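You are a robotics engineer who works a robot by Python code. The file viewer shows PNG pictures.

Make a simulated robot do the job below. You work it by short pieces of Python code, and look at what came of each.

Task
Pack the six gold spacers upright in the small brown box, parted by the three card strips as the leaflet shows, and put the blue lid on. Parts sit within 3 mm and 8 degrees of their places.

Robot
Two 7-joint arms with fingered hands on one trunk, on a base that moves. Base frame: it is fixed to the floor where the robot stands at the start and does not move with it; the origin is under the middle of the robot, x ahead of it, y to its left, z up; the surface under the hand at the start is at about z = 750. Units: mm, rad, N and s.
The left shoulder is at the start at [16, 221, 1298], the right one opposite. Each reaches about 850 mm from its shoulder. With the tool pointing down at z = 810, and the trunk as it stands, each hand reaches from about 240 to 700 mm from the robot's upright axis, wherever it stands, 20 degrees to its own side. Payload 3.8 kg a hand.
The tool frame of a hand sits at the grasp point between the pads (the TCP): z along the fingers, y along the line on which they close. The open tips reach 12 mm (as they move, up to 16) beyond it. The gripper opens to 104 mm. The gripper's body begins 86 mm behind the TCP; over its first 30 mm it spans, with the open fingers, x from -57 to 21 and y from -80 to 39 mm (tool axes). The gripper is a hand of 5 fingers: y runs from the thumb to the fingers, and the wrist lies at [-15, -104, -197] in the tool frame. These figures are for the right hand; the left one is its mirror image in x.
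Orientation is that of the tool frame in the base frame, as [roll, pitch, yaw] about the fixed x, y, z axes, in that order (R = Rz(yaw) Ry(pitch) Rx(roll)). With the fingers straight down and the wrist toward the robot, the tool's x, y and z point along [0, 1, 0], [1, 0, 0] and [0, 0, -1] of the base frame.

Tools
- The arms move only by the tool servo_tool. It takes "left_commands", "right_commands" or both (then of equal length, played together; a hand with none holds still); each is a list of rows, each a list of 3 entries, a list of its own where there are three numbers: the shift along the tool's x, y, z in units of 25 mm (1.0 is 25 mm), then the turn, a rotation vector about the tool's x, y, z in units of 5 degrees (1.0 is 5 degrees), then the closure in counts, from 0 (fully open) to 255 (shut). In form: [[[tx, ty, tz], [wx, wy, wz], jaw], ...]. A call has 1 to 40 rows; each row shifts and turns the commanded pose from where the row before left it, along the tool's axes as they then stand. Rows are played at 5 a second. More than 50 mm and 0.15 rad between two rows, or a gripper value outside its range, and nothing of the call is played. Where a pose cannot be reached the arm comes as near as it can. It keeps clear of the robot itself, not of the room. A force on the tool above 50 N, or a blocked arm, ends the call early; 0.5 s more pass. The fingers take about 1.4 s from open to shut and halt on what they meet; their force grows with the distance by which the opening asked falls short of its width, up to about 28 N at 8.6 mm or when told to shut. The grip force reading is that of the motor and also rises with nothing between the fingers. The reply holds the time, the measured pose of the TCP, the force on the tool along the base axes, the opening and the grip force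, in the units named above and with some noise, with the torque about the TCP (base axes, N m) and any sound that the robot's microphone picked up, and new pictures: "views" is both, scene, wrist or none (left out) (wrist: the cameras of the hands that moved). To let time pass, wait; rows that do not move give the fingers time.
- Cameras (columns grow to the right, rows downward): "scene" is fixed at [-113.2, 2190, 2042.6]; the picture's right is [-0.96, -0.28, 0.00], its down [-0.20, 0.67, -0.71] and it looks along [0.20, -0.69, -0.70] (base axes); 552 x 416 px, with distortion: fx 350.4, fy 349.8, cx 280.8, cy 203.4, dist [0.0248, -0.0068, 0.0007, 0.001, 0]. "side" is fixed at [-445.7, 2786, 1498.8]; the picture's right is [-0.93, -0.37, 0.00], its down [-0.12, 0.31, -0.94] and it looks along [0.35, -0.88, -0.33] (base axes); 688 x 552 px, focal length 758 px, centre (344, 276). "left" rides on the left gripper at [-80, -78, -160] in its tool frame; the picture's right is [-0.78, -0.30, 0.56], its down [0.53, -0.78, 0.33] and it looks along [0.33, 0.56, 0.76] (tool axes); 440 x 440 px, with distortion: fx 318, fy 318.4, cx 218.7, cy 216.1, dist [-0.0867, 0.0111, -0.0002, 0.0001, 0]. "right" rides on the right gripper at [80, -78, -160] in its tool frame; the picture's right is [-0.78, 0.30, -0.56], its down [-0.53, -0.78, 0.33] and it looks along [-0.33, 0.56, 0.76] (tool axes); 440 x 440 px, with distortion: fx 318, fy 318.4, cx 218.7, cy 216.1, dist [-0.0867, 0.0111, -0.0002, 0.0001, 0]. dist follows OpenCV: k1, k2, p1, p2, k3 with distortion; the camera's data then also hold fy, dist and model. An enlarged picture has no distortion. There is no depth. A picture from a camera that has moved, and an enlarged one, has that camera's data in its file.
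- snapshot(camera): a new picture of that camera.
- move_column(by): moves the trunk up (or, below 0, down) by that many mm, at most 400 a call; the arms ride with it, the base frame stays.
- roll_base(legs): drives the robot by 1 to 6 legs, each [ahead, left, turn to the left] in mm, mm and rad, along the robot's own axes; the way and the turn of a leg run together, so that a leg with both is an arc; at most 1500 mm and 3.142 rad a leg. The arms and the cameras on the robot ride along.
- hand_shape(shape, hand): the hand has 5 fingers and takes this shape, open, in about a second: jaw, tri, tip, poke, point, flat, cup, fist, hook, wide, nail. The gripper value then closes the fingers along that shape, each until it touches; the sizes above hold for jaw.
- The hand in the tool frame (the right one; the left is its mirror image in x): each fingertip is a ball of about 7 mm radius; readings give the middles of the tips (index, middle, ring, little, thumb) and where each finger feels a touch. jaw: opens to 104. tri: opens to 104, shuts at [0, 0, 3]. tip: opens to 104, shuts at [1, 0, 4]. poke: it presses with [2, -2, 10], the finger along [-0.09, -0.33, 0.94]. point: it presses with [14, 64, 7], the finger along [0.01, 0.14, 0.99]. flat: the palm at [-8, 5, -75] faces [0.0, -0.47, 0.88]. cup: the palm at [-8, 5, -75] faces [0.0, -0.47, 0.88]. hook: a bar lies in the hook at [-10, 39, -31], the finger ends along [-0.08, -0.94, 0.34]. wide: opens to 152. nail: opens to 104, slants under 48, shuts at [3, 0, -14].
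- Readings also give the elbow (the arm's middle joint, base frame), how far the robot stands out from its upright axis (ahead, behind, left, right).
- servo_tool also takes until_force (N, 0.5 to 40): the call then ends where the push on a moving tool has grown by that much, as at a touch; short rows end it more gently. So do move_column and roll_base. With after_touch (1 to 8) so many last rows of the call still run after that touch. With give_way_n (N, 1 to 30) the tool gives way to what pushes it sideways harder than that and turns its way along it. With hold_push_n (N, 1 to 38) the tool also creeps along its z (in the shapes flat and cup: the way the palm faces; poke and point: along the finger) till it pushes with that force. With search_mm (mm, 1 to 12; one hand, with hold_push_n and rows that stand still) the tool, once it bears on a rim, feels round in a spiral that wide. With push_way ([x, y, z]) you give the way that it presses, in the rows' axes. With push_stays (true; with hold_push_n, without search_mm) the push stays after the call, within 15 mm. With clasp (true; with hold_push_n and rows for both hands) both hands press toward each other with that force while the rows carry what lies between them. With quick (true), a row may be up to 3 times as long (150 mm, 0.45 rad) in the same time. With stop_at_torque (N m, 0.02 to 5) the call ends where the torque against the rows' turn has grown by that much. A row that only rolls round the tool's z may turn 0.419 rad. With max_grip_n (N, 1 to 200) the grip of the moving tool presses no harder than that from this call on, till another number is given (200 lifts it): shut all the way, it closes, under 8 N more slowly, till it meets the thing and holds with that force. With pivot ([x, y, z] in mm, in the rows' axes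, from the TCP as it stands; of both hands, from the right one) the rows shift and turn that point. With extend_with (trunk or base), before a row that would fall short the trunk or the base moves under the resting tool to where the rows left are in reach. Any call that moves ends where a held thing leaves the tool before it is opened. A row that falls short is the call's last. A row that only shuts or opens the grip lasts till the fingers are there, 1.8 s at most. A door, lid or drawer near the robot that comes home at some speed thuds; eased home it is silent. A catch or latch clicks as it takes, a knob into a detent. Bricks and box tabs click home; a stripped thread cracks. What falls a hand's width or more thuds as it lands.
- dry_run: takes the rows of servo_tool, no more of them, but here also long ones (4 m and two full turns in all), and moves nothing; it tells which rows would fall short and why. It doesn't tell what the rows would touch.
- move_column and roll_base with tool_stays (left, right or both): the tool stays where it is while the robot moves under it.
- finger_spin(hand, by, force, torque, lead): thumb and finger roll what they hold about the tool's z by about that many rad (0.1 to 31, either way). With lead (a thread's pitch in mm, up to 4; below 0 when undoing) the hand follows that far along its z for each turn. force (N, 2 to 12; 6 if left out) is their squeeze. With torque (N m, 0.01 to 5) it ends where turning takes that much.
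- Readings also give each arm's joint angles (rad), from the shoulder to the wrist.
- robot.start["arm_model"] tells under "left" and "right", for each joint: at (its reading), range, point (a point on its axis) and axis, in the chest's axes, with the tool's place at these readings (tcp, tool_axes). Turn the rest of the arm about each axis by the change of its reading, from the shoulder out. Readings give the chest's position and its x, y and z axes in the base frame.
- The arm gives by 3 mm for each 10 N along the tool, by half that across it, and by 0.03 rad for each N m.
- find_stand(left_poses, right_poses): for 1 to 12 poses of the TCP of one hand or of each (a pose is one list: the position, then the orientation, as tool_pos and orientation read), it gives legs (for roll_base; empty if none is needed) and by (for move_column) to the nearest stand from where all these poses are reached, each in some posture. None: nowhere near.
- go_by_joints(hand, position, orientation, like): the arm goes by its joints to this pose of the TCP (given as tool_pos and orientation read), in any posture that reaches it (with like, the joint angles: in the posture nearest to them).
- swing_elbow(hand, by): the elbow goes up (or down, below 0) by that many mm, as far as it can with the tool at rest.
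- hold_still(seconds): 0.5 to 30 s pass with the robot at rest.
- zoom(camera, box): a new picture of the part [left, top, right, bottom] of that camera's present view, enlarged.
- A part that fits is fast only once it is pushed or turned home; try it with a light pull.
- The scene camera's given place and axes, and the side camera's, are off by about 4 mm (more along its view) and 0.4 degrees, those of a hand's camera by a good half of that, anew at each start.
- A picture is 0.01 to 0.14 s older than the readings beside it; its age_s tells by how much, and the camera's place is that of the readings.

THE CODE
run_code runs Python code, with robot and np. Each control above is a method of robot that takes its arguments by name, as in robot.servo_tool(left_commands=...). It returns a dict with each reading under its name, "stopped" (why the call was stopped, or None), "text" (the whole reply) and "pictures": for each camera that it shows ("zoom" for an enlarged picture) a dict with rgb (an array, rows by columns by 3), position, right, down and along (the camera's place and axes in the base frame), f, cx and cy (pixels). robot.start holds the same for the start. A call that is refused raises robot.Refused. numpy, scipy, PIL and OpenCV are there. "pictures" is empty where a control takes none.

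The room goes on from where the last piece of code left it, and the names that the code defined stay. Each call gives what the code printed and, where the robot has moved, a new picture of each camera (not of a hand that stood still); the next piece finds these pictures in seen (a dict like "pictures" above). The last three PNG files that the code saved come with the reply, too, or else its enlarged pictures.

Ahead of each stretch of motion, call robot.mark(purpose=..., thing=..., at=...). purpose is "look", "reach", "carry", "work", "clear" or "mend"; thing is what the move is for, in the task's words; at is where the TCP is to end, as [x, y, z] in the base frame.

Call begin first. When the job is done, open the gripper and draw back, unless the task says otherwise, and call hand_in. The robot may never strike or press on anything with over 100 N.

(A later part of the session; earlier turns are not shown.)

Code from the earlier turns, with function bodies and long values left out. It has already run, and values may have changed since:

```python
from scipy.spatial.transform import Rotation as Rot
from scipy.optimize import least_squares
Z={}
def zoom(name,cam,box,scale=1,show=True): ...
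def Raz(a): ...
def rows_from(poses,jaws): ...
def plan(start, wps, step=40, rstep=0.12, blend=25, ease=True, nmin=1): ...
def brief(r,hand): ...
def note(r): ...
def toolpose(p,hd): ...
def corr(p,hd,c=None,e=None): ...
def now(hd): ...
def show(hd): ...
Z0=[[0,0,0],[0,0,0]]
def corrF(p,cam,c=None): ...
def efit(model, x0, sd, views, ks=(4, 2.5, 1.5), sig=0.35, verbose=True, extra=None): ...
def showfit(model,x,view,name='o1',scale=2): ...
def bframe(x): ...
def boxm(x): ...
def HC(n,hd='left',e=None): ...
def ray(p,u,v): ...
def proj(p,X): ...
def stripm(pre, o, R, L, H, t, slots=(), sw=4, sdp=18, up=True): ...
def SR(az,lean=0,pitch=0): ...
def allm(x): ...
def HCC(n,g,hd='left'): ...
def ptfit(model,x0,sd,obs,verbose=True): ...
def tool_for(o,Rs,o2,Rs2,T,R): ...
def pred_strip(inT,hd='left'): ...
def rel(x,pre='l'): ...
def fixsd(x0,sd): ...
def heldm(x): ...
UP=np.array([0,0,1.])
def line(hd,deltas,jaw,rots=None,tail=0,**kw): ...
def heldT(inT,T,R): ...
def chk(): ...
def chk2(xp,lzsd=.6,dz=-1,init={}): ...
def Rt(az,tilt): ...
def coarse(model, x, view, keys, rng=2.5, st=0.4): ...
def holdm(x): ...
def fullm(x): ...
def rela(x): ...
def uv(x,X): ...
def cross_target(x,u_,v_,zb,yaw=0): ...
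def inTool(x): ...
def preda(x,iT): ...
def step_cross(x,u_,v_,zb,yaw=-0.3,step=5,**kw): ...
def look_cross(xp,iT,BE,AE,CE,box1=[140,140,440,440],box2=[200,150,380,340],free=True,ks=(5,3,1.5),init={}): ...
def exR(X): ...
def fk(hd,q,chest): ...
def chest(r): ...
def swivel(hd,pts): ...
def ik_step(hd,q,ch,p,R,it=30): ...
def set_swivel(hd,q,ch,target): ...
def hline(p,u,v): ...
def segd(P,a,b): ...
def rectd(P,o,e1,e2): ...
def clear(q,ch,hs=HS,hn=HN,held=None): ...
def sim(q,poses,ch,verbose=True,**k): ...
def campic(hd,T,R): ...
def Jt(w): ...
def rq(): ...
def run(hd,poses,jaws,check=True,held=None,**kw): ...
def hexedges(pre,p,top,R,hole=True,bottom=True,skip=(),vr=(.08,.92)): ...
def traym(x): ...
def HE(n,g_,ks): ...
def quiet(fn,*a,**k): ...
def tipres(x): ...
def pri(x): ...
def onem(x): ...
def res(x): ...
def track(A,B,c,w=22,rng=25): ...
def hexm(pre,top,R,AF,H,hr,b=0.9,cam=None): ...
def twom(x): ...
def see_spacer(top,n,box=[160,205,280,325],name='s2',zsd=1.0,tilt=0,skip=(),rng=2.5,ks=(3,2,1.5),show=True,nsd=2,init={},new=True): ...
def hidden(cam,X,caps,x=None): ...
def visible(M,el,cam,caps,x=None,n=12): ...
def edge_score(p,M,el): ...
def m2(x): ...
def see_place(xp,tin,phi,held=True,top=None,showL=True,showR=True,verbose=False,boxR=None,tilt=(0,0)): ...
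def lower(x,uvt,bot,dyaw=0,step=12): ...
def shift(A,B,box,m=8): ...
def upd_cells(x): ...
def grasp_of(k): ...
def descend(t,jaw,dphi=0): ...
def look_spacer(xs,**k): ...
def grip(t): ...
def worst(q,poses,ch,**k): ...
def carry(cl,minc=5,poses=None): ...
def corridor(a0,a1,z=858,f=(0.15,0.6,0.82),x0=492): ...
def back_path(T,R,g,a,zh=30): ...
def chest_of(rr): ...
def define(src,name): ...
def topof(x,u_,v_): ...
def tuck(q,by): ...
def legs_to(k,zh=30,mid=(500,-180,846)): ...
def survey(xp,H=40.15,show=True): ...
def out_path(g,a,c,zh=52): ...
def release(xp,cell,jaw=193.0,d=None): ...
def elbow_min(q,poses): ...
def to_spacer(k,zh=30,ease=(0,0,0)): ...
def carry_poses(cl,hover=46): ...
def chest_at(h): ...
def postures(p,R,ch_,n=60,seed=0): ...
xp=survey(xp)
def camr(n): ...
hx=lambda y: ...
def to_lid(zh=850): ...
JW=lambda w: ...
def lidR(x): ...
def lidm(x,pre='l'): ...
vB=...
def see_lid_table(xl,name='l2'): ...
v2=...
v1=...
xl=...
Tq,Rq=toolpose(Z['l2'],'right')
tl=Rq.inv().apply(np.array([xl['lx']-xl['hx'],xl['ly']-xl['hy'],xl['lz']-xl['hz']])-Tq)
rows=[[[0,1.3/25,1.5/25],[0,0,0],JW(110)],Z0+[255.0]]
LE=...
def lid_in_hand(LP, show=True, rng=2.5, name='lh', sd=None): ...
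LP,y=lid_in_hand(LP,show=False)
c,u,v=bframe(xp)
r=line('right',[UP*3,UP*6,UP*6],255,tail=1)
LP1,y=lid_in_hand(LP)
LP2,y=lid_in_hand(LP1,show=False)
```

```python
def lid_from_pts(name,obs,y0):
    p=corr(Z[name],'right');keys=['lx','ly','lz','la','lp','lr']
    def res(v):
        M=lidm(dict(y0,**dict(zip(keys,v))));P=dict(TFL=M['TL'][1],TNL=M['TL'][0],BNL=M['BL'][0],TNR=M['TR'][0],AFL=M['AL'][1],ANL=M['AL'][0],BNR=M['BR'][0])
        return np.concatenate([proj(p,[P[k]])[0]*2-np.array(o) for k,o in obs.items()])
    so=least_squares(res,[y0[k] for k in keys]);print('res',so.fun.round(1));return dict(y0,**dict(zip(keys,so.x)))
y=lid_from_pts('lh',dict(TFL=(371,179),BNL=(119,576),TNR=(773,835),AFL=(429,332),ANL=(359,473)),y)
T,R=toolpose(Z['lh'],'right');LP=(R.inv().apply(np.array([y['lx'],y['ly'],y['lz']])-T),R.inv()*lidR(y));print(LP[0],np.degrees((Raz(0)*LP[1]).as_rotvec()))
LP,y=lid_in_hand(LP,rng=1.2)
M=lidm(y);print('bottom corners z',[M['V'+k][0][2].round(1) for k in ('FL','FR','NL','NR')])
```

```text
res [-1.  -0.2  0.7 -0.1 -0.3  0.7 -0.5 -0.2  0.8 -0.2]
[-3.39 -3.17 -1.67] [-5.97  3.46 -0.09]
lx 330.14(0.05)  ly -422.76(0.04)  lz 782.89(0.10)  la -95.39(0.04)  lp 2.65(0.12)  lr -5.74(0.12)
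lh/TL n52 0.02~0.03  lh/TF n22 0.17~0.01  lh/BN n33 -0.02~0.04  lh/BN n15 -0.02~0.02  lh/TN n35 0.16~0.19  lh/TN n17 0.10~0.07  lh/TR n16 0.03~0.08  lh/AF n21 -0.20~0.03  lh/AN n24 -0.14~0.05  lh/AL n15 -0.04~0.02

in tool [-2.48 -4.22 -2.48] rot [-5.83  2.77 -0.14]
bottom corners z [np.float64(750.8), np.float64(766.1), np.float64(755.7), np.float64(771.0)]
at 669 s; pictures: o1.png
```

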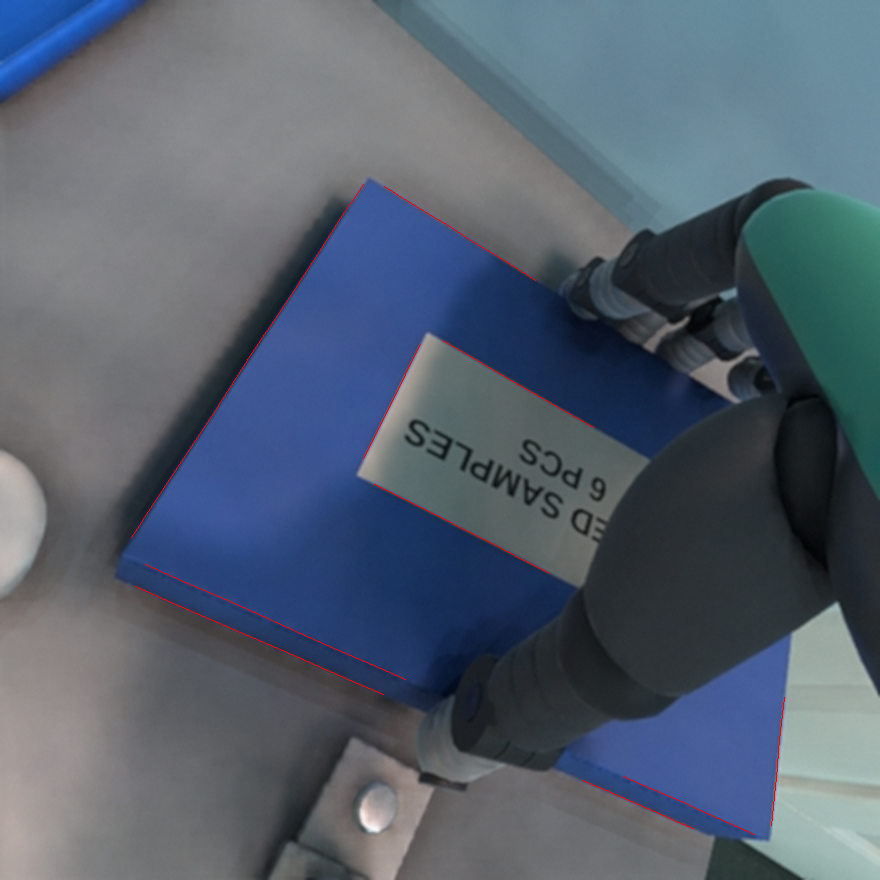

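```python
T,R=now('right')
robot.mark(purpose='mend',thing='blue lid',at=(T-UP*16).round(1).tolist())
e=R.apply([0,-2.5,0])
r=line('right',[-UP*4,-UP*5,-UP*1.5,e*0.5-UP*2,e*0.5-UP*3],[255,255,JW(108),JW(115),JW(115)],tail=1,max_grip_n=5);print(r['right_fingertips'],r.get('right_touch'))
T,R=now('right');LP=(R.inv().apply(np.array([330.3,-422.5,773.6])-T),Raz(0).inv());LP,y=lid_in_hand(LP,rng=4)
```

```text
t 673.4 stopped None pos [333.8, -425.6, 766.2] az -94.93 z-axis [-0.06 -0.02] F [-0.3, -0.2, 0.4] w 116.7 grip 0.0 elbow [1.2, -292.4, 1012.5]
right now [ 333.71 -424.46  764.95] az -95.15 zaxis [ 0.02 -0.06]
[[6.1, 66.3, -2.0], [-10.4, 65.1, 1.2], [-28.3, 64.1, -2.1], [-42.9, 62.4, -23.7], [0.4, -67.1, -1.8]] None
lx 330.74(0.05)  ly -420.84(0.04)  lz 773.55(0.10)  la -95.59(0.04)  lp -0.01(0.11)  lr -0.07(0.11)
lh/TL n55 0.05~0.12  lh/TF n23 0.21~0.05  lh/BN n34 -0.05~0.06  lh/BN n14 0.00~0.04  lh/TN n35 0.08~0.10  lh/TN n16 0.06~0.05  lh/TR n13 0.06~0.10  lh/AF n21 -0.13~0.02  lh/AN n24 -0.05~0.01  lh/AL n16 -0.03~0.02

in tool [-3.28 -3.45 -8.6 ] rot [-0.09  0.05 -0.43]
at 675 s; pictures: scene, right, side, o1.png
```

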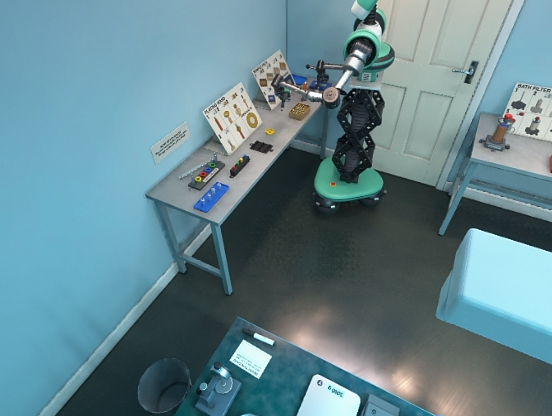

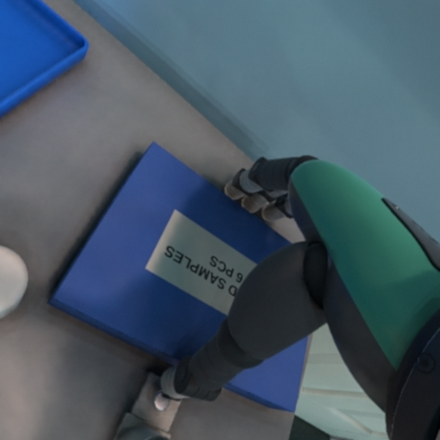

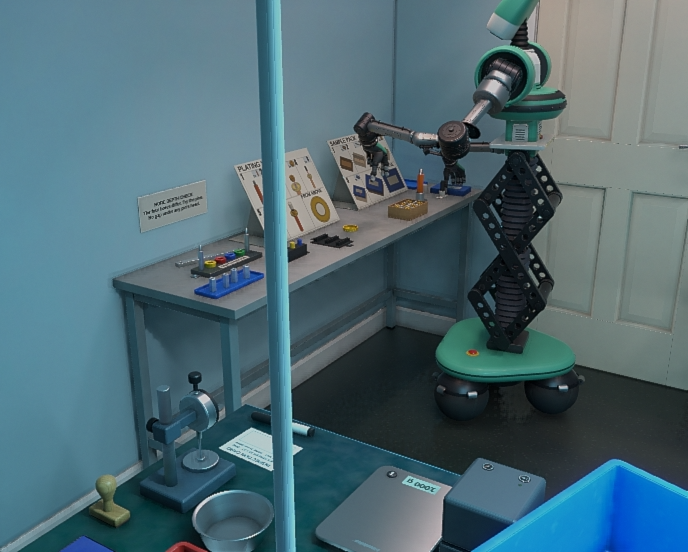

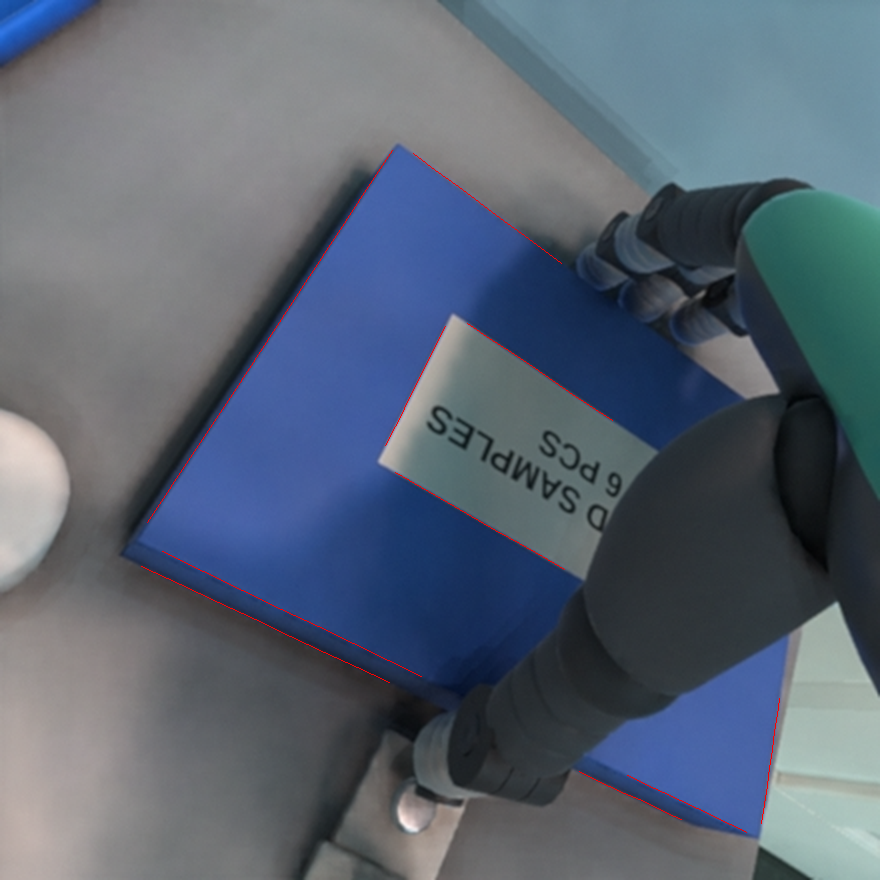

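```python
r=note(robot.servo_tool(right_commands=[Z0+[255.0]],max_grip_n=4,views='none'));brief(r,'right');print(r['right_fingertips'],r.get('right_touch'))
LP,y=lid_in_hand(LP,rng=3)
```

```text
t 678.3 stopped None pos [333.9, -425.1, 766.4] az -94.93 z-axis [0.06 0.09] F [-0.9, 0.6, 2.3] w 104.8 grip 3.6 elbow [1.2, -292.4, 1012.5]
[[5.8, 61.6, 2.4], [-11.2, 58.7, 4.9], [-27.7, 57.2, -1.1], [-42.7, 54.1, -17.0], [0.4, -62.0, 0.6]] [[7.1, 52.9, -7.7], [-10.7, 51.6, 3.8], [-27.9, 51.8, -1.3], None, [1.1, -52.9, -6.4]]
lx 330.32(0.06)  ly -423.53(0.04)  lz 774.44(0.11)  la -96.19(0.04)  lp -0.24(0.12)  lr -0.75(0.14)
lh/TL n54 0.06~0.26  lh/TF n22 0.06~0.19  lh/BN n33 -0.05~0.07  lh/BN n14 -0.04~0.06  lh/TN n35 -0.01~0.11  lh/TN n16 0.04~0.07  lh/TR n10 -0.38~0.63  lh/AF n21 0.06~0.11  lh/AN n24 0.02~0.08  lh/AL n16 0.02~0.06

in tool [-3.31 -1.28 -8.55] rot [-0.93 -0.42 -1.12]
at 679 s; pictures: scene, right, side, o1.png
```

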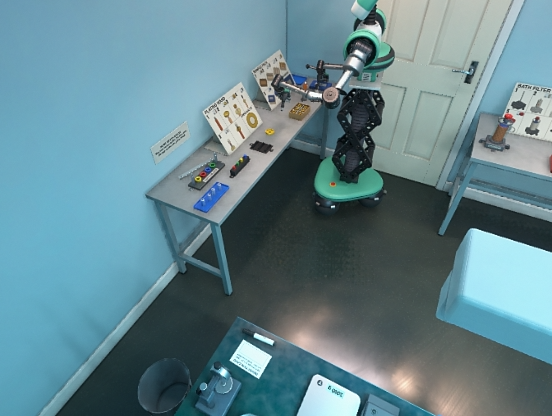

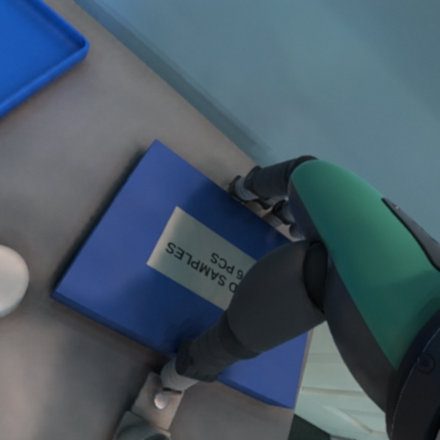

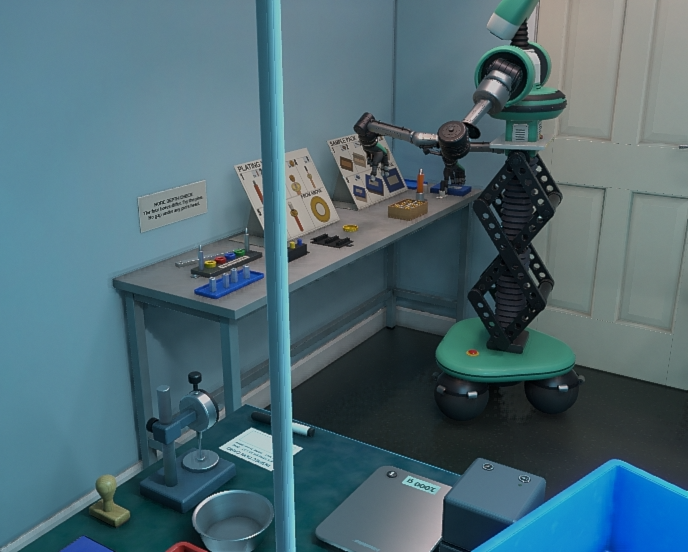

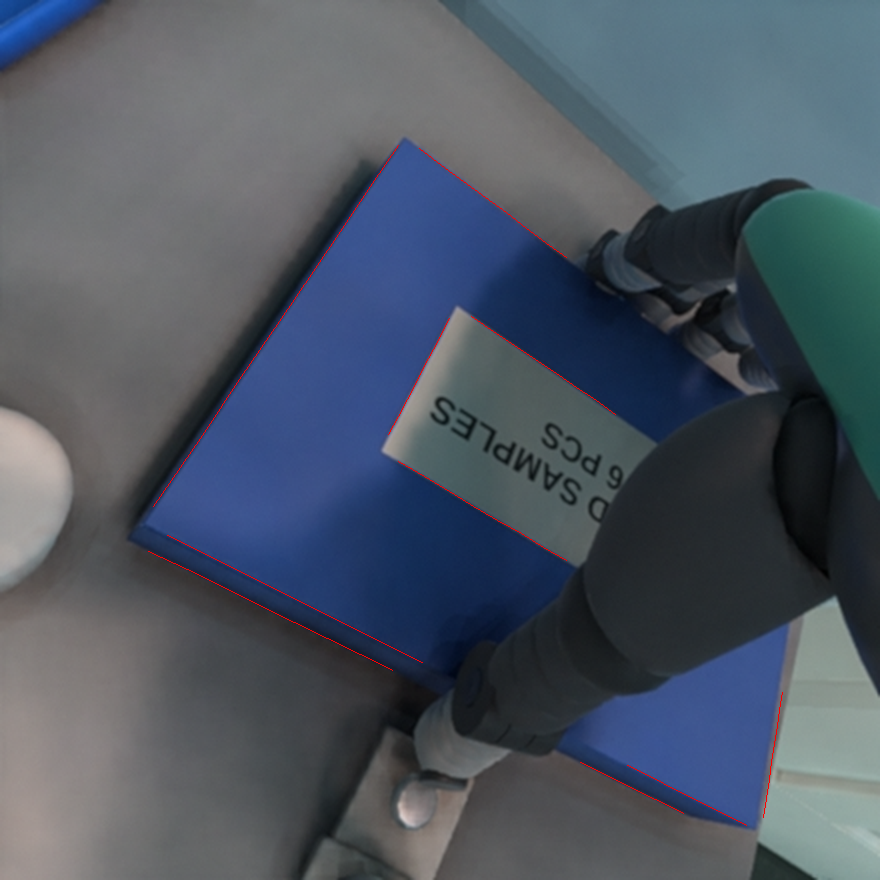

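```python
zoom('th','right',[135,325,235,425],2)
c,u,v=bframe(xp);robot.mark(purpose='carry',thing='blue lid',at=(c+UP*793).round(1).tolist())
r=line('right',[UP*3,UP*5,UP*5],255,tail=1);print(r['right_fingertips'],r.get('right_touch'))
LP1,y=lid_in_hand((LP[0]+np.array([0,0,1.5]),LP[1]),rng=3)
M=lidm(y);print('bottom corners z',[M['V'+k][0][2].round(1) for k in ('FL','FR','NL','NR')])
```

```text
t 683.1 stopped None pos [333.0, -425.0, 778.7] az -94.93 z-axis [ 0.06 -0.03] F [0.5, -0.8, -0.8] w 98.5 grip 3.9 elbow [2.1, -290.3, 1014.3]
right now [ 332.76 -426.07  777.15] az -95.06 zaxis [ 0.07 -0.12]
[[5.8, 61.6, 2.4], [-11.5, 58.3, 4.7], [-28.7, 56.5, 0.6], [-42.7, 54.1, -17.0], [-0.6, -60.6, 0.7]] [[6.8, 52.0, -7.2], [-11.0, 51.7, 4.4], [-27.0, 52.3, -1.0], None, [0.0, -55.0, -7.8]]
lx 329.78(0.06)  ly -424.48(0.04)  lz 785.08(0.10)  la -95.93(0.04)  lp -0.25(0.12)  lr -0.75(0.11)
lh/TL n54 0.03~0.17  lh/TF n22 0.14~0.03  lh/BN n33 0.00~0.08  lh/BN n14 -0.02~0.04  lh/TN n35 0.07~0.17  lh/TN n16 0.10~0.03  lh/TR n15 0.02~0.10  lh/AF n21 -0.21~0.03  lh/AN n24 -0.06~0.02  lh/AL n16 -0.00~0.07

in tool [-3.21 -1.29 -7.95] rot [-0.84 -0.13 -0.87]
bottom corners z [np.float64(762.2), np.float64(764.2), np.float64(761.7), np.float64(763.7)]
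at 684 s; pictures: scene, right, side, th.png, o1.png
```

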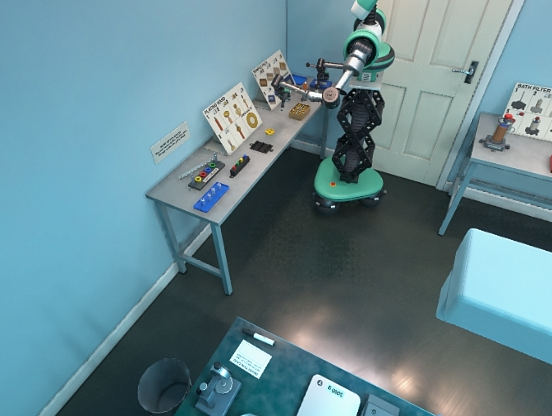

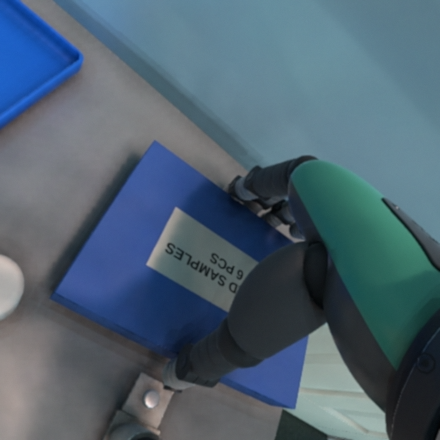

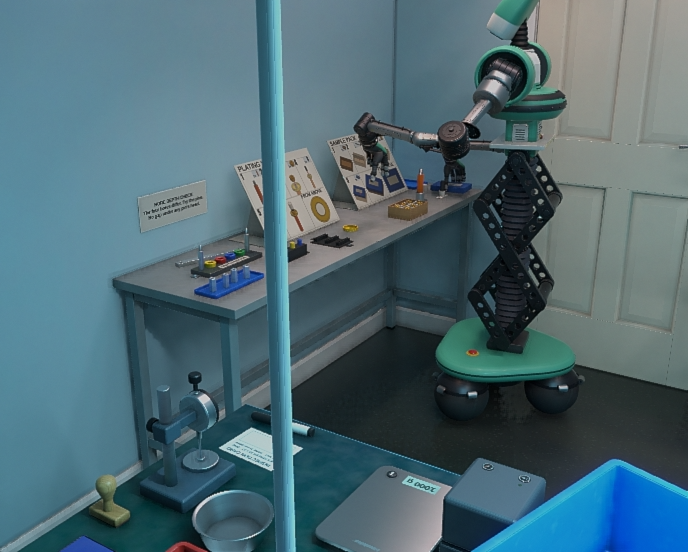

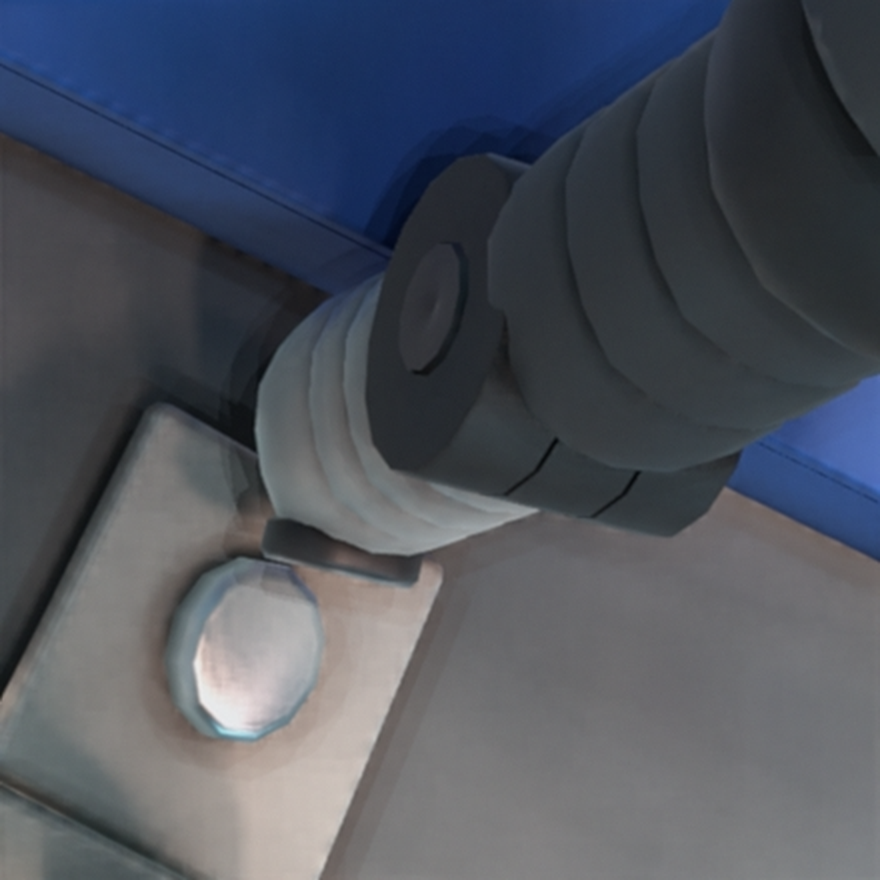

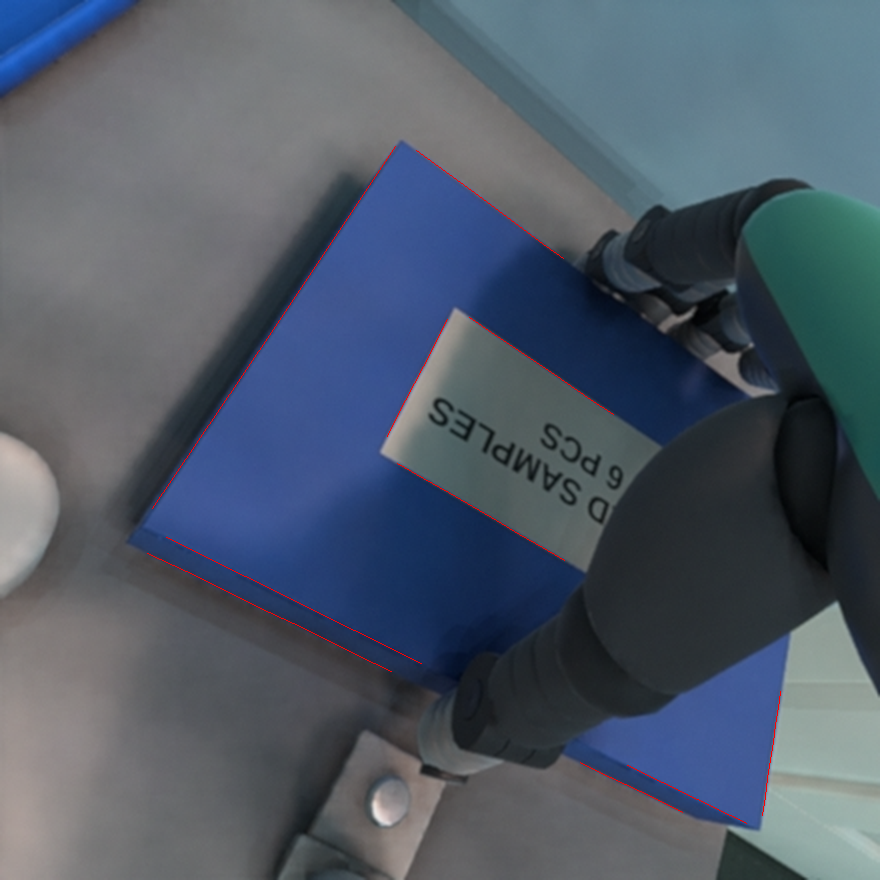

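```python
LP2,y=lid_in_hand(LP1,rng=1.2,show=False)
LP=LP2
def lid_spheres(LP):
    out=[]
    for i in np.linspace(-1,1,7):
        for j in np.linspace(-1,1,9):
            out.append(np.r_[LP[0]+LP[1].apply([i*(xl['LW']/2-8),j*(xl['LL']/2-8),-12]),11.5])
    return np.array(out)
def tool_for_lid(c,yaw,gap,LP):
    Rl=Rot.from_euler('z',np.radians(yaw));R=Rl*LP[1].inv();top=np.r_[c[:2],796.5+gap+xl['LH']]
    return top-R.apply(LP[0]),R
T,R=now('right');q,ch=rq();BC=np.array([xp['bx']-1.7,xp['by']-1.6,0])
Th,Rh=tool_for_lid(BC,xp['ba'],22,LP);print(Th)
p1=[(T,R),(T+UP*8,R)]
wp=[(np.r_[T[:2],872],R),(np.array([346,-325,935.]),Raz(-74)),(np.array([364,-200,942.]),Raz(-50)),(np.array([382,-45,930.]),Raz(-20)),(Th+UP*40,Rh),(Th,Rh)]
poses=p1+plan(p1[-1],wp,step=32,rstep=0.11,blend=55)[1:];print(len(poses))
qe=sim(q,poses,ch,held=lid_spheres(LP));print(qe.round(2),elbow_min(q,poses))
print(robot.dry_run(right_commands=rows_from(poses,[255]*(len(poses)-1)))['text'][:200])
```

```text
lx 329.67(0.06)  ly -424.34(0.04)  lz 785.09(0.10)  la -96.46(0.04)  lp -0.27(0.12)  lr -0.59(0.11)
lh/TL n54 0.07~0.23  lh/TF n22 0.15~0.04  lh/BN n33 -0.02~0.06  lh/BN n14 -0.00~0.04  lh/TN n35 0.08~0.18  lh/TN n16 0.07~0.05  lh/TR n15 0.02~0.10  lh/AF n21 -0.21~0.04  lh/AN n24 -0.05~0.02  lh/AL n16 -0.02~0.05

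in tool [-3.24 -1.42 -7.96] rot [-0.68 -0.16 -1.39]
[388.19  27.62 832.69]
24
side 57 rtip back 270 cam leaf 100 held stem 28 held post 8 tIP(333, -426, 777) table 193 fore lid 177 fore | jmarg 0.1 6 e 0.000 sw 11
[ 0.15  0.09 -0.88  1.71 -0.41 -1.4   1.09] 125.08140752876548
every row is in reach
right fingertips at the last pose, as now bent (base frame): [[450.0, 23.0, 833.0], [444.0, 7.0, 831.0], [440.0, -10.0, 835.0], [434.0, -24.0, 851.0], [328.0, 39.0, 834.0]]
at 689 s; pictures: scene, side, 961_zoom.png
```

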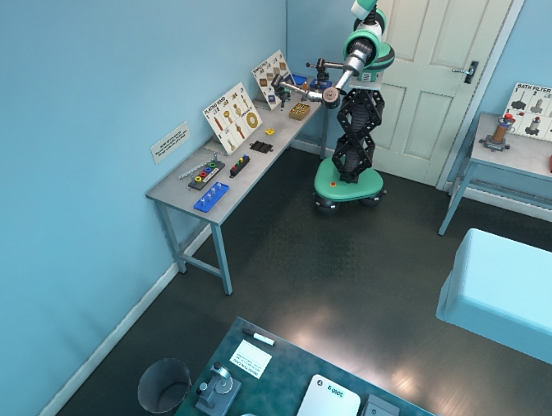

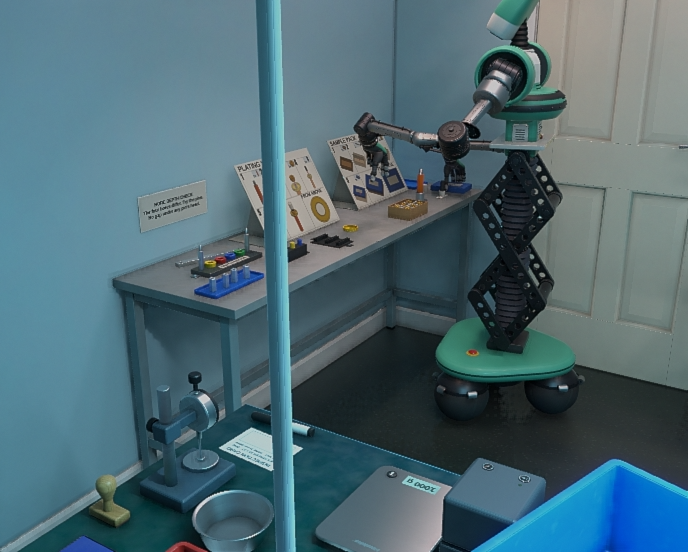

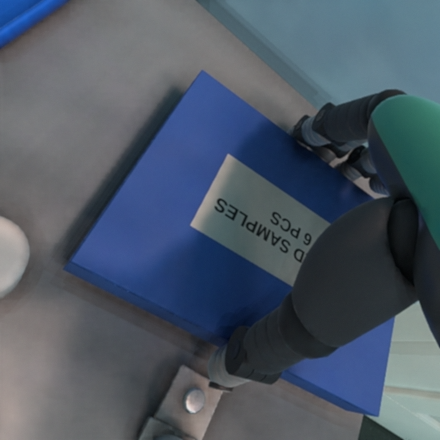

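```python
r=run('right',poses+[poses[-1]],255,check=False);print(r['right_fingertips'],r.get('right_touch'))
LP,y=lid_in_hand(LP,rng=2)
zoom('cL','left',[180,45,330,205],2);
ps=robot.snapshot(camera='side')['pictures']['side'];q_=proj(ps,[BC+UP*795])[0];print(q_)
zoom('cS','side',[int(q_[0]-45),int(q_[1]-40),int(q_[0]+45),int(q_[1]+32)],1.5);
```

```text
t 695.7 stopped None pos [388.4, 29.1, 833.1] az -10.64 z-axis [-0.01  0.76] F [0.5, 0.0, -0.5] w 104.6 grip 3.7 elbow [84.3, -232.3, 1013.2]
right now [388.58  28.98 833.08] az -10.73 zaxis [0.04 0.79]
[5.8, 61.6, 2.4] [-0.1, -61.7, 0.2] [[8.0, 53.1, -8.1], [-10.9, 52.0, 3.7], [-27.8, 52.6, -0.3], None, [-0.5, -52.6, -5.0]]
[[5.8, 61.6, 2.4], [-11.5, 58.3, 4.7], [-28.8, 57.5, -0.1], [-42.7, 54.1, -17.0], [-0.1, -61.7, 0.2]] [[8.0, 53.1, -8.1], [-10.9, 52.0, 3.7], [-27.8, 52.6, -0.3], None, [-0.5, -52.6, -5.0]]
lx 386.91(0.04)  ly 25.88(0.05)  lz 839.77(0.10)  la -11.77(0.04)  lp -0.85(0.12)  lr 0.19(0.11)
lh/TL n54 -0.06~0.09  lh/TF n22 0.14~0.01  lh/BN n33 -0.03~0.05  lh/BN n14 -0.00~0.04  lh/TN n35 0.11~0.06  lh/TN n16 0.07~0.02  lh/TR n15 0.05~0.03  lh/AF n21 -0.22~0.02  lh/AN n24 -0.10~0.01  lh/AL n16 0.01~0.05

in tool [-3.27 -0.99 -6.63] rot [-0.61 -0.96 -1.04]
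[406.54 200.6 ]
at 700 s; pictures: scene, right, side, o1.png, cL.png, cS.png
```

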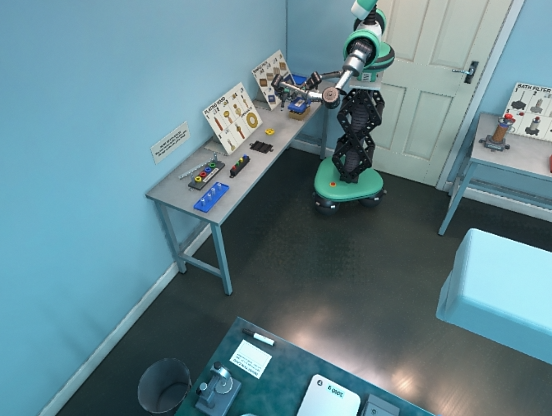

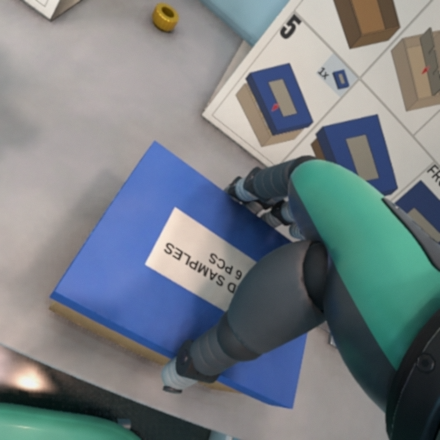

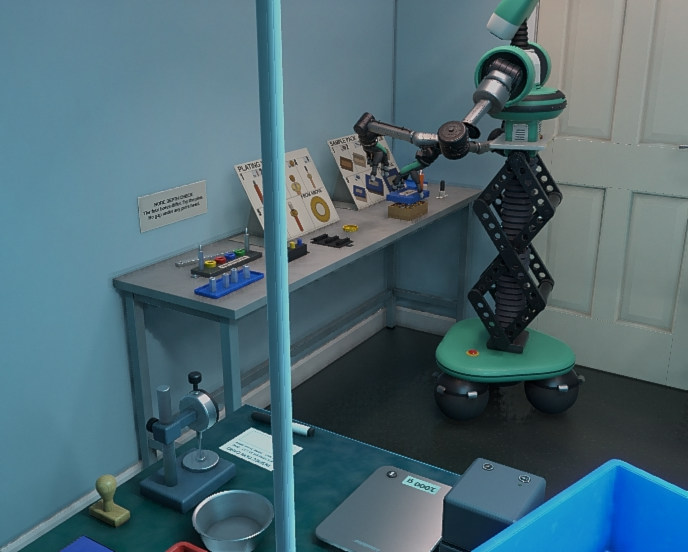

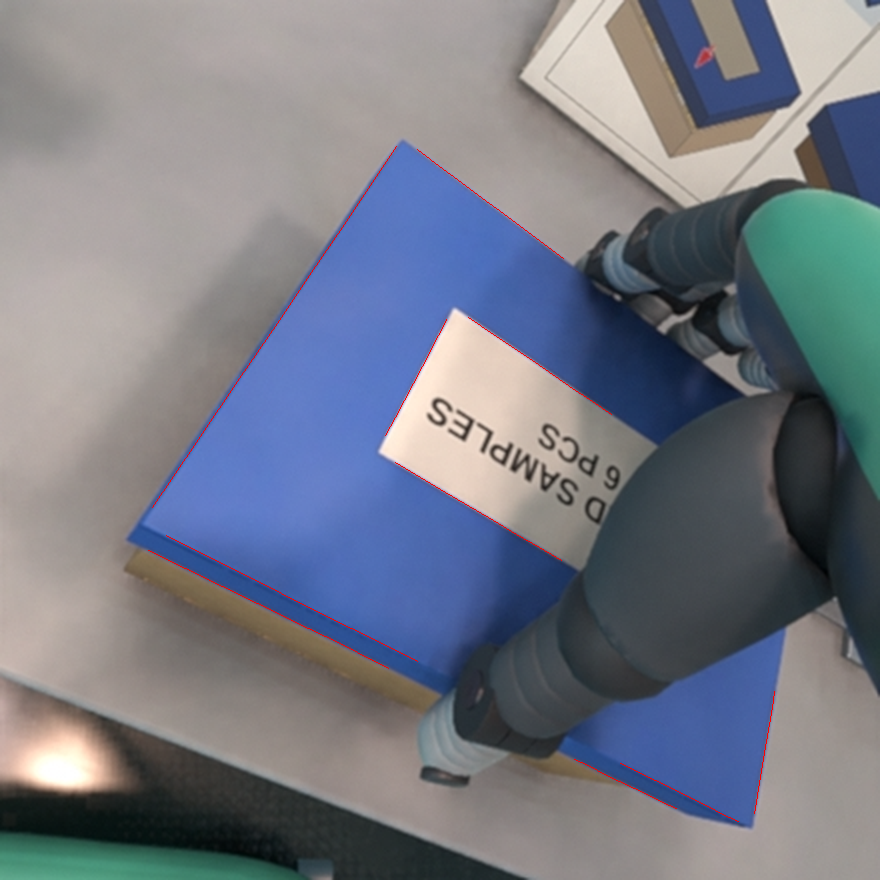

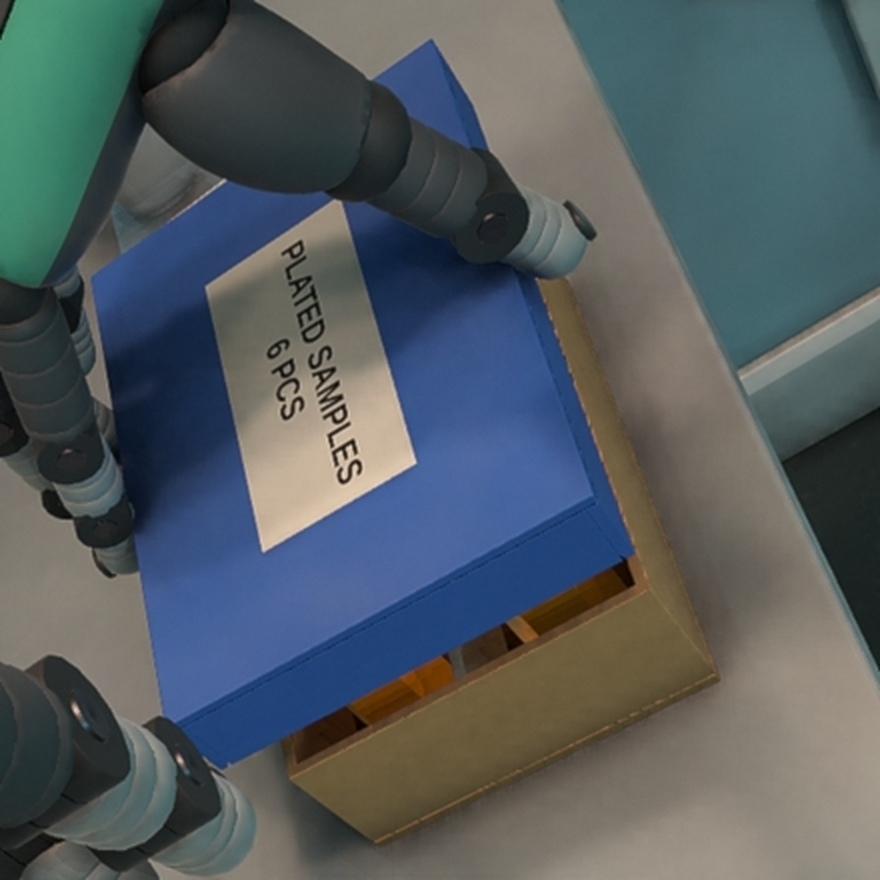

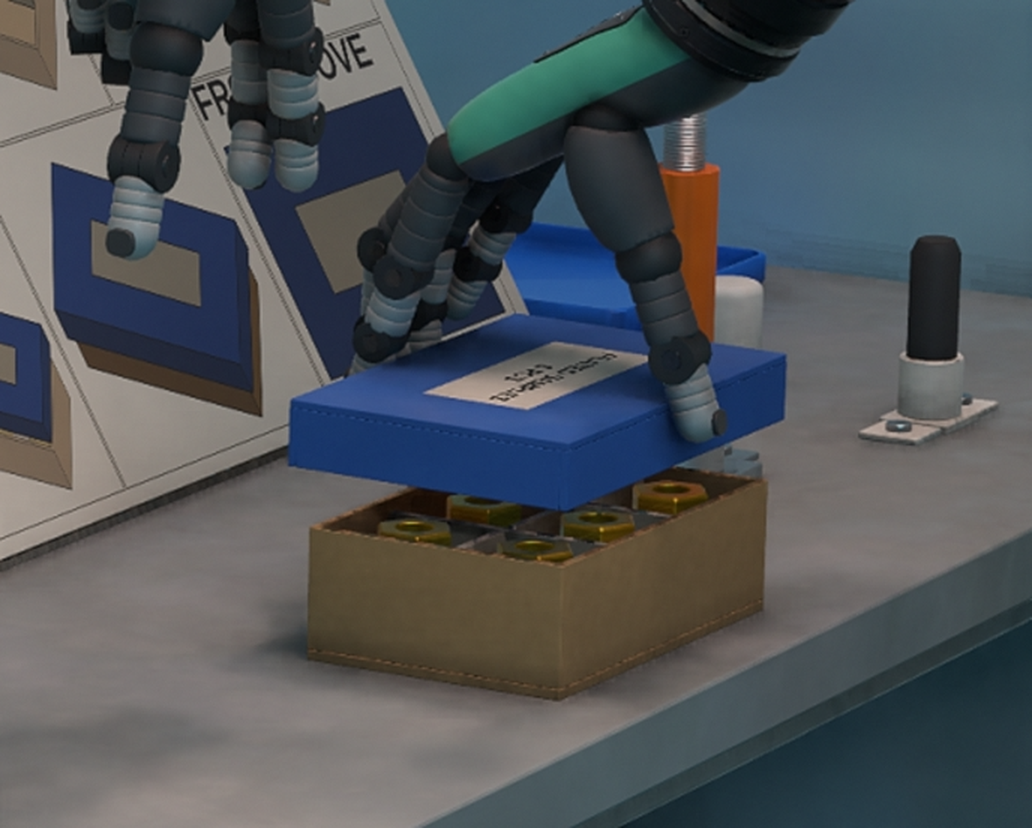

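```python
def camoff(p,e): return lambda x:dict(p,position=p['position']+np.array([x[e+'x'],x[e+'y'],x[e+'z']]))
both=lambda x:{**boxm(x),**lidm(x)}
EB_L=[('oL',.03,.97),('bL',.03,.97),('bN',.35,.97),('vFL',.1,.9),('vNL',.1,.9)]
EL_L=[('TL',.03,.9),('BL',.03,.9),('TF',.02,.22),('TF',.68,.93),('TR',.02,.15),('TR',.65,.97),('BN',.55,.97),('TN',.58,.97),('AF',.05,.95),('AN',.15,.95),('AL',.1,.9)]
EB_S=[('vFL',.1,.9),('vNR',.1,.9),('bL',.03,.97),('bN',.03,.97),('oL',.05,.95),('oN',.25,.95)]
EL_S=[('BL',.03,.97),('BN',.03,.3),('BN',.62,.97),('VFL',.1,.9),('VNR',.1,.9),('TF',.75,.97),('TL',.03,.97),('TN',.62,.97),('AL',.1,.9)]
EB_R=[('bN',.55,.97),('bN',.2,.28)]
def shots():
    zoom('cL','left',[180,45,330,205],2,show=False);zoom('cS','side',[361,160,451,232],2,show=False);zoom('lh','right',[10,90,340,420],2,show=False)
def fit_lid(x0,LP,gap_edges=True,first=False,show=True,free_dims=False,EBR=EB_R):
    T,R=toolpose(Z['lh'],'right');c=T+R.apply(LP[0])+np.array([x0['ex'],x0['ey'],x0['ez']]);e=np.degrees((R*LP[1]).as_euler('xyz'))
    x=dict(x0,lx=c[0],ly=c[1],lz=c[2],lr=e[0],lp=e[1],la=e[2])
    cL=camoff(corr(Z['cL'],'left'),'f');cS=camoff(corrF(Z['cS'],'side'),'s_');cR=camoff(corr(Z['lh'],'right'),'e')
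    bl=EB_L if gap_edges else [('bL',.03,.97),('bN',.45,.97),('vFL',.05,.5),('vNL',.05,.45)]
    bs=EB_S if gap_edges else [('vFL',.05,.5),('vNR',.05,.5),('bL',.03,.97),('bN',.03,.97)]
    if first:
        y=coarse(both,x,('cL',cL,bl),[('bx','by')],rng=4);x['fx']+=x['bx']-y['bx'];x['fy']+=x['by']-y['by']
        y=coarse(both,x,('cS',cS,bs),[('bx','by')],rng=14,st=.7);x['s_x']+=x['bx']-y['bx'];x['s_y']+=x['by']-y['by']
        x,txt=quiet(efit,both,x,dict(fx=2,fy=2,fz=1.2,s_x=3,s_y=3,s_z=3,ba=.3),[('cL',cL,bl),('cS',cS,bs)],ks=(3,2,1.5));print(txt)
    y=coarse(both,x,('cL',cL,EL_L),[('lx','ly')],rng=3.2)
    for k,kk in (('lx','ex'),('ly','ey')): x[kk]+=y[k]-x[k];x[k]=y[k]
    V=[('cL',cL,bl+EL_L),('cS',cS,bs+EL_S),('lh',cR,LE+EBR)]
    sd=dict(lx=1.5,ly=1.5,lz=1.5,la=.6,lp=.6,lr=.6,ex=1.5,ey=1.5,ez=1.5,fx=.3,fy=.3,fz=.3,s_x=.3,s_y=.3,s_z=.3,ba=.1)
    if free_dims: sd.update(LW=.4,LL=.4,LH=.4,aw=.2,al=.2)
    x,txt=quiet(efit,both,x,sd,V,ks=(3,2,1.5));print(txt)
    w=uv(x,np.array([x['lx'],x['ly'],x['lz']])+lidR(x).apply([0,0,-x['LH']]));M=lidm(x)
    x['rel']=w[:2];x['gap']=w[2]-41.8
    print('lid skirt centre off box u,v',w[:2],'gap %.1f'%x['gap'],'yaw %.2f'%(x['la']-x['ba']),'pitch %.2f roll %.2f'%(x['lp'],x['lr']),'corner gaps',[round(M['V'+k][0][2]-x['zr'],1) for k in ('FL','FR','NL','NR')])
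    if show: showfit(both,x,V[0],'o1');showfit(both,x,V[1],'o2')
    e=np.array([x['ex'],x['ey'],x['ez']]);LPn=(R.inv().apply(np.array([x['lx'],x['ly'],x['lz']])-e-T),R.inv()*lidR(x));print('in tool',LPn[0])
    return x,LPn
XB=dict({k:xp[k] for k in ('bx','by','ba','L','W','t','zr','zf','zb','fx','fy','fz')},**{k:xl[k] for k in ('LW','LL','LH','aw','al','au','av')},ex=1.7,ey=1.6,ez=0,s_x=0,s_y=0,s_z=0)
shots();XB,LP=fit_lid(XB,LP,first=True,free_dims=True)
```

```text
ba -11.78(0.07)  fx 0.31(0.09)  fy -0.61(0.26)  fz -0.90(0.36)  s_x 2.67(0.59)  s_y -5.09(1.95)  s_z 0.04(0.53)
cL/oL n48 0.03~0.20  cL/bL n23 -1.47~0.23  cL/bN n34 -0.05~0.20  cL/vFL n11 0.03~0.05  cL/vNL n11 -0.09~0.12  cS/vFL n17 -0.17~0.12  cS/vNR n17 0.07~0.12  cS/bL n40 0.23~0.14  cS/bN n34 0.10~0.14  cS/oL n37 -0.17~0.30  cS/oN n24 -0.27~0.18

ba -11.74(0.05)  fx 0.24(0.05)  fy -0.51(0.14)  fz -0.56(0.17)  LW 105.39(0.08)  LL 152.87(0.14)  LH 22.59(0.07)  aw 40.20(0.09)  al 90.36(0.13)  ex 1.53(0.06)  ey 2.18(0.15)  ez 1.50(0.14)  s_x 2.71(0.09)  s_y -5.11(0.28)  s_z -0.01(0.09)  lx 388.37(0.06)  ly 28.41(0.16)  lz 841.18(0.09)  lr -1.23(0.05)  lp -0.97(0.05)  la -11.61(0.03)
cL/oL n48 -0.26~0.23  cL/bL n26 1.26~0.20  cL/bN n34 0.02~0.23  cL/vFL n11 0.02~0.05  cL/vNL n11 -0.09~0.11  cL/TL n53 0.27~0.16  cL/BL n51 0.13~0.13  cL/TF n10 0.24~0.19  cL/TF n16 0.76~0.03  cL/TR n7 -0.36~0.05  cL/TR n15 0.13~0.08  cL/BN n28 -0.02~0.03  cL/TN n26 -0.20~0.04  cL/AF n31 0.22~0.12  cL/AN n28 -0.32~0.04  cL/AL n17 -0.13~0.06  cS/vFL n17 -0.05~0.13  cS/vNR n17 0.07~0.12  cS/bL n40 0.33~0.15  cS/bN n34 0.14~0.13  cS/oL n37 -0.16~0.25  cS/oN n23 -0.24~0.21  cS/BL n44 0.07~0.09  cS/BN n10 -0.10~0.06  cS/BN n14 0.02~0.10  cS/VFL n8 -0.06~0.03  cS/VNR n8 -0.05~0.09  cS/TF n9 -0.17~0.06  cS/TL n44 0.02~0.05  cS/TN n14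 0.29~0.12  cS/AL n14 -0.90~0.06  lh/TL n54 -0.15~0.16  lh/TF n22 -0.12~0.03  lh/BN n33 -0.05~0.06  lh/BN n14 -0.11~0.09  lh/TN n35 0.34~0.12  lh/TN n16 0.22~0.07  lh/TR n15 0.26~0.07  lh/AF n21 -0.38~0.02  lh/AN n24 0.03~0.01  lh/AL n16 -0.01~0.06  lh/bN n27 0.03~0.23  lh/bN n3 -0.63~0.00

lid skirt centre off box u,v [0.39 1.78] gap 22.1 yaw 0.14 pitch -0.97 roll -1.23 corner gaps [np.float64(21.4), np.float64(24.6), np.float64(19.6), np.float64(22.8)]
in tool [-2.95 -1.22 -6.53]
at 703 s; pictures: o1.png, o2.png
```

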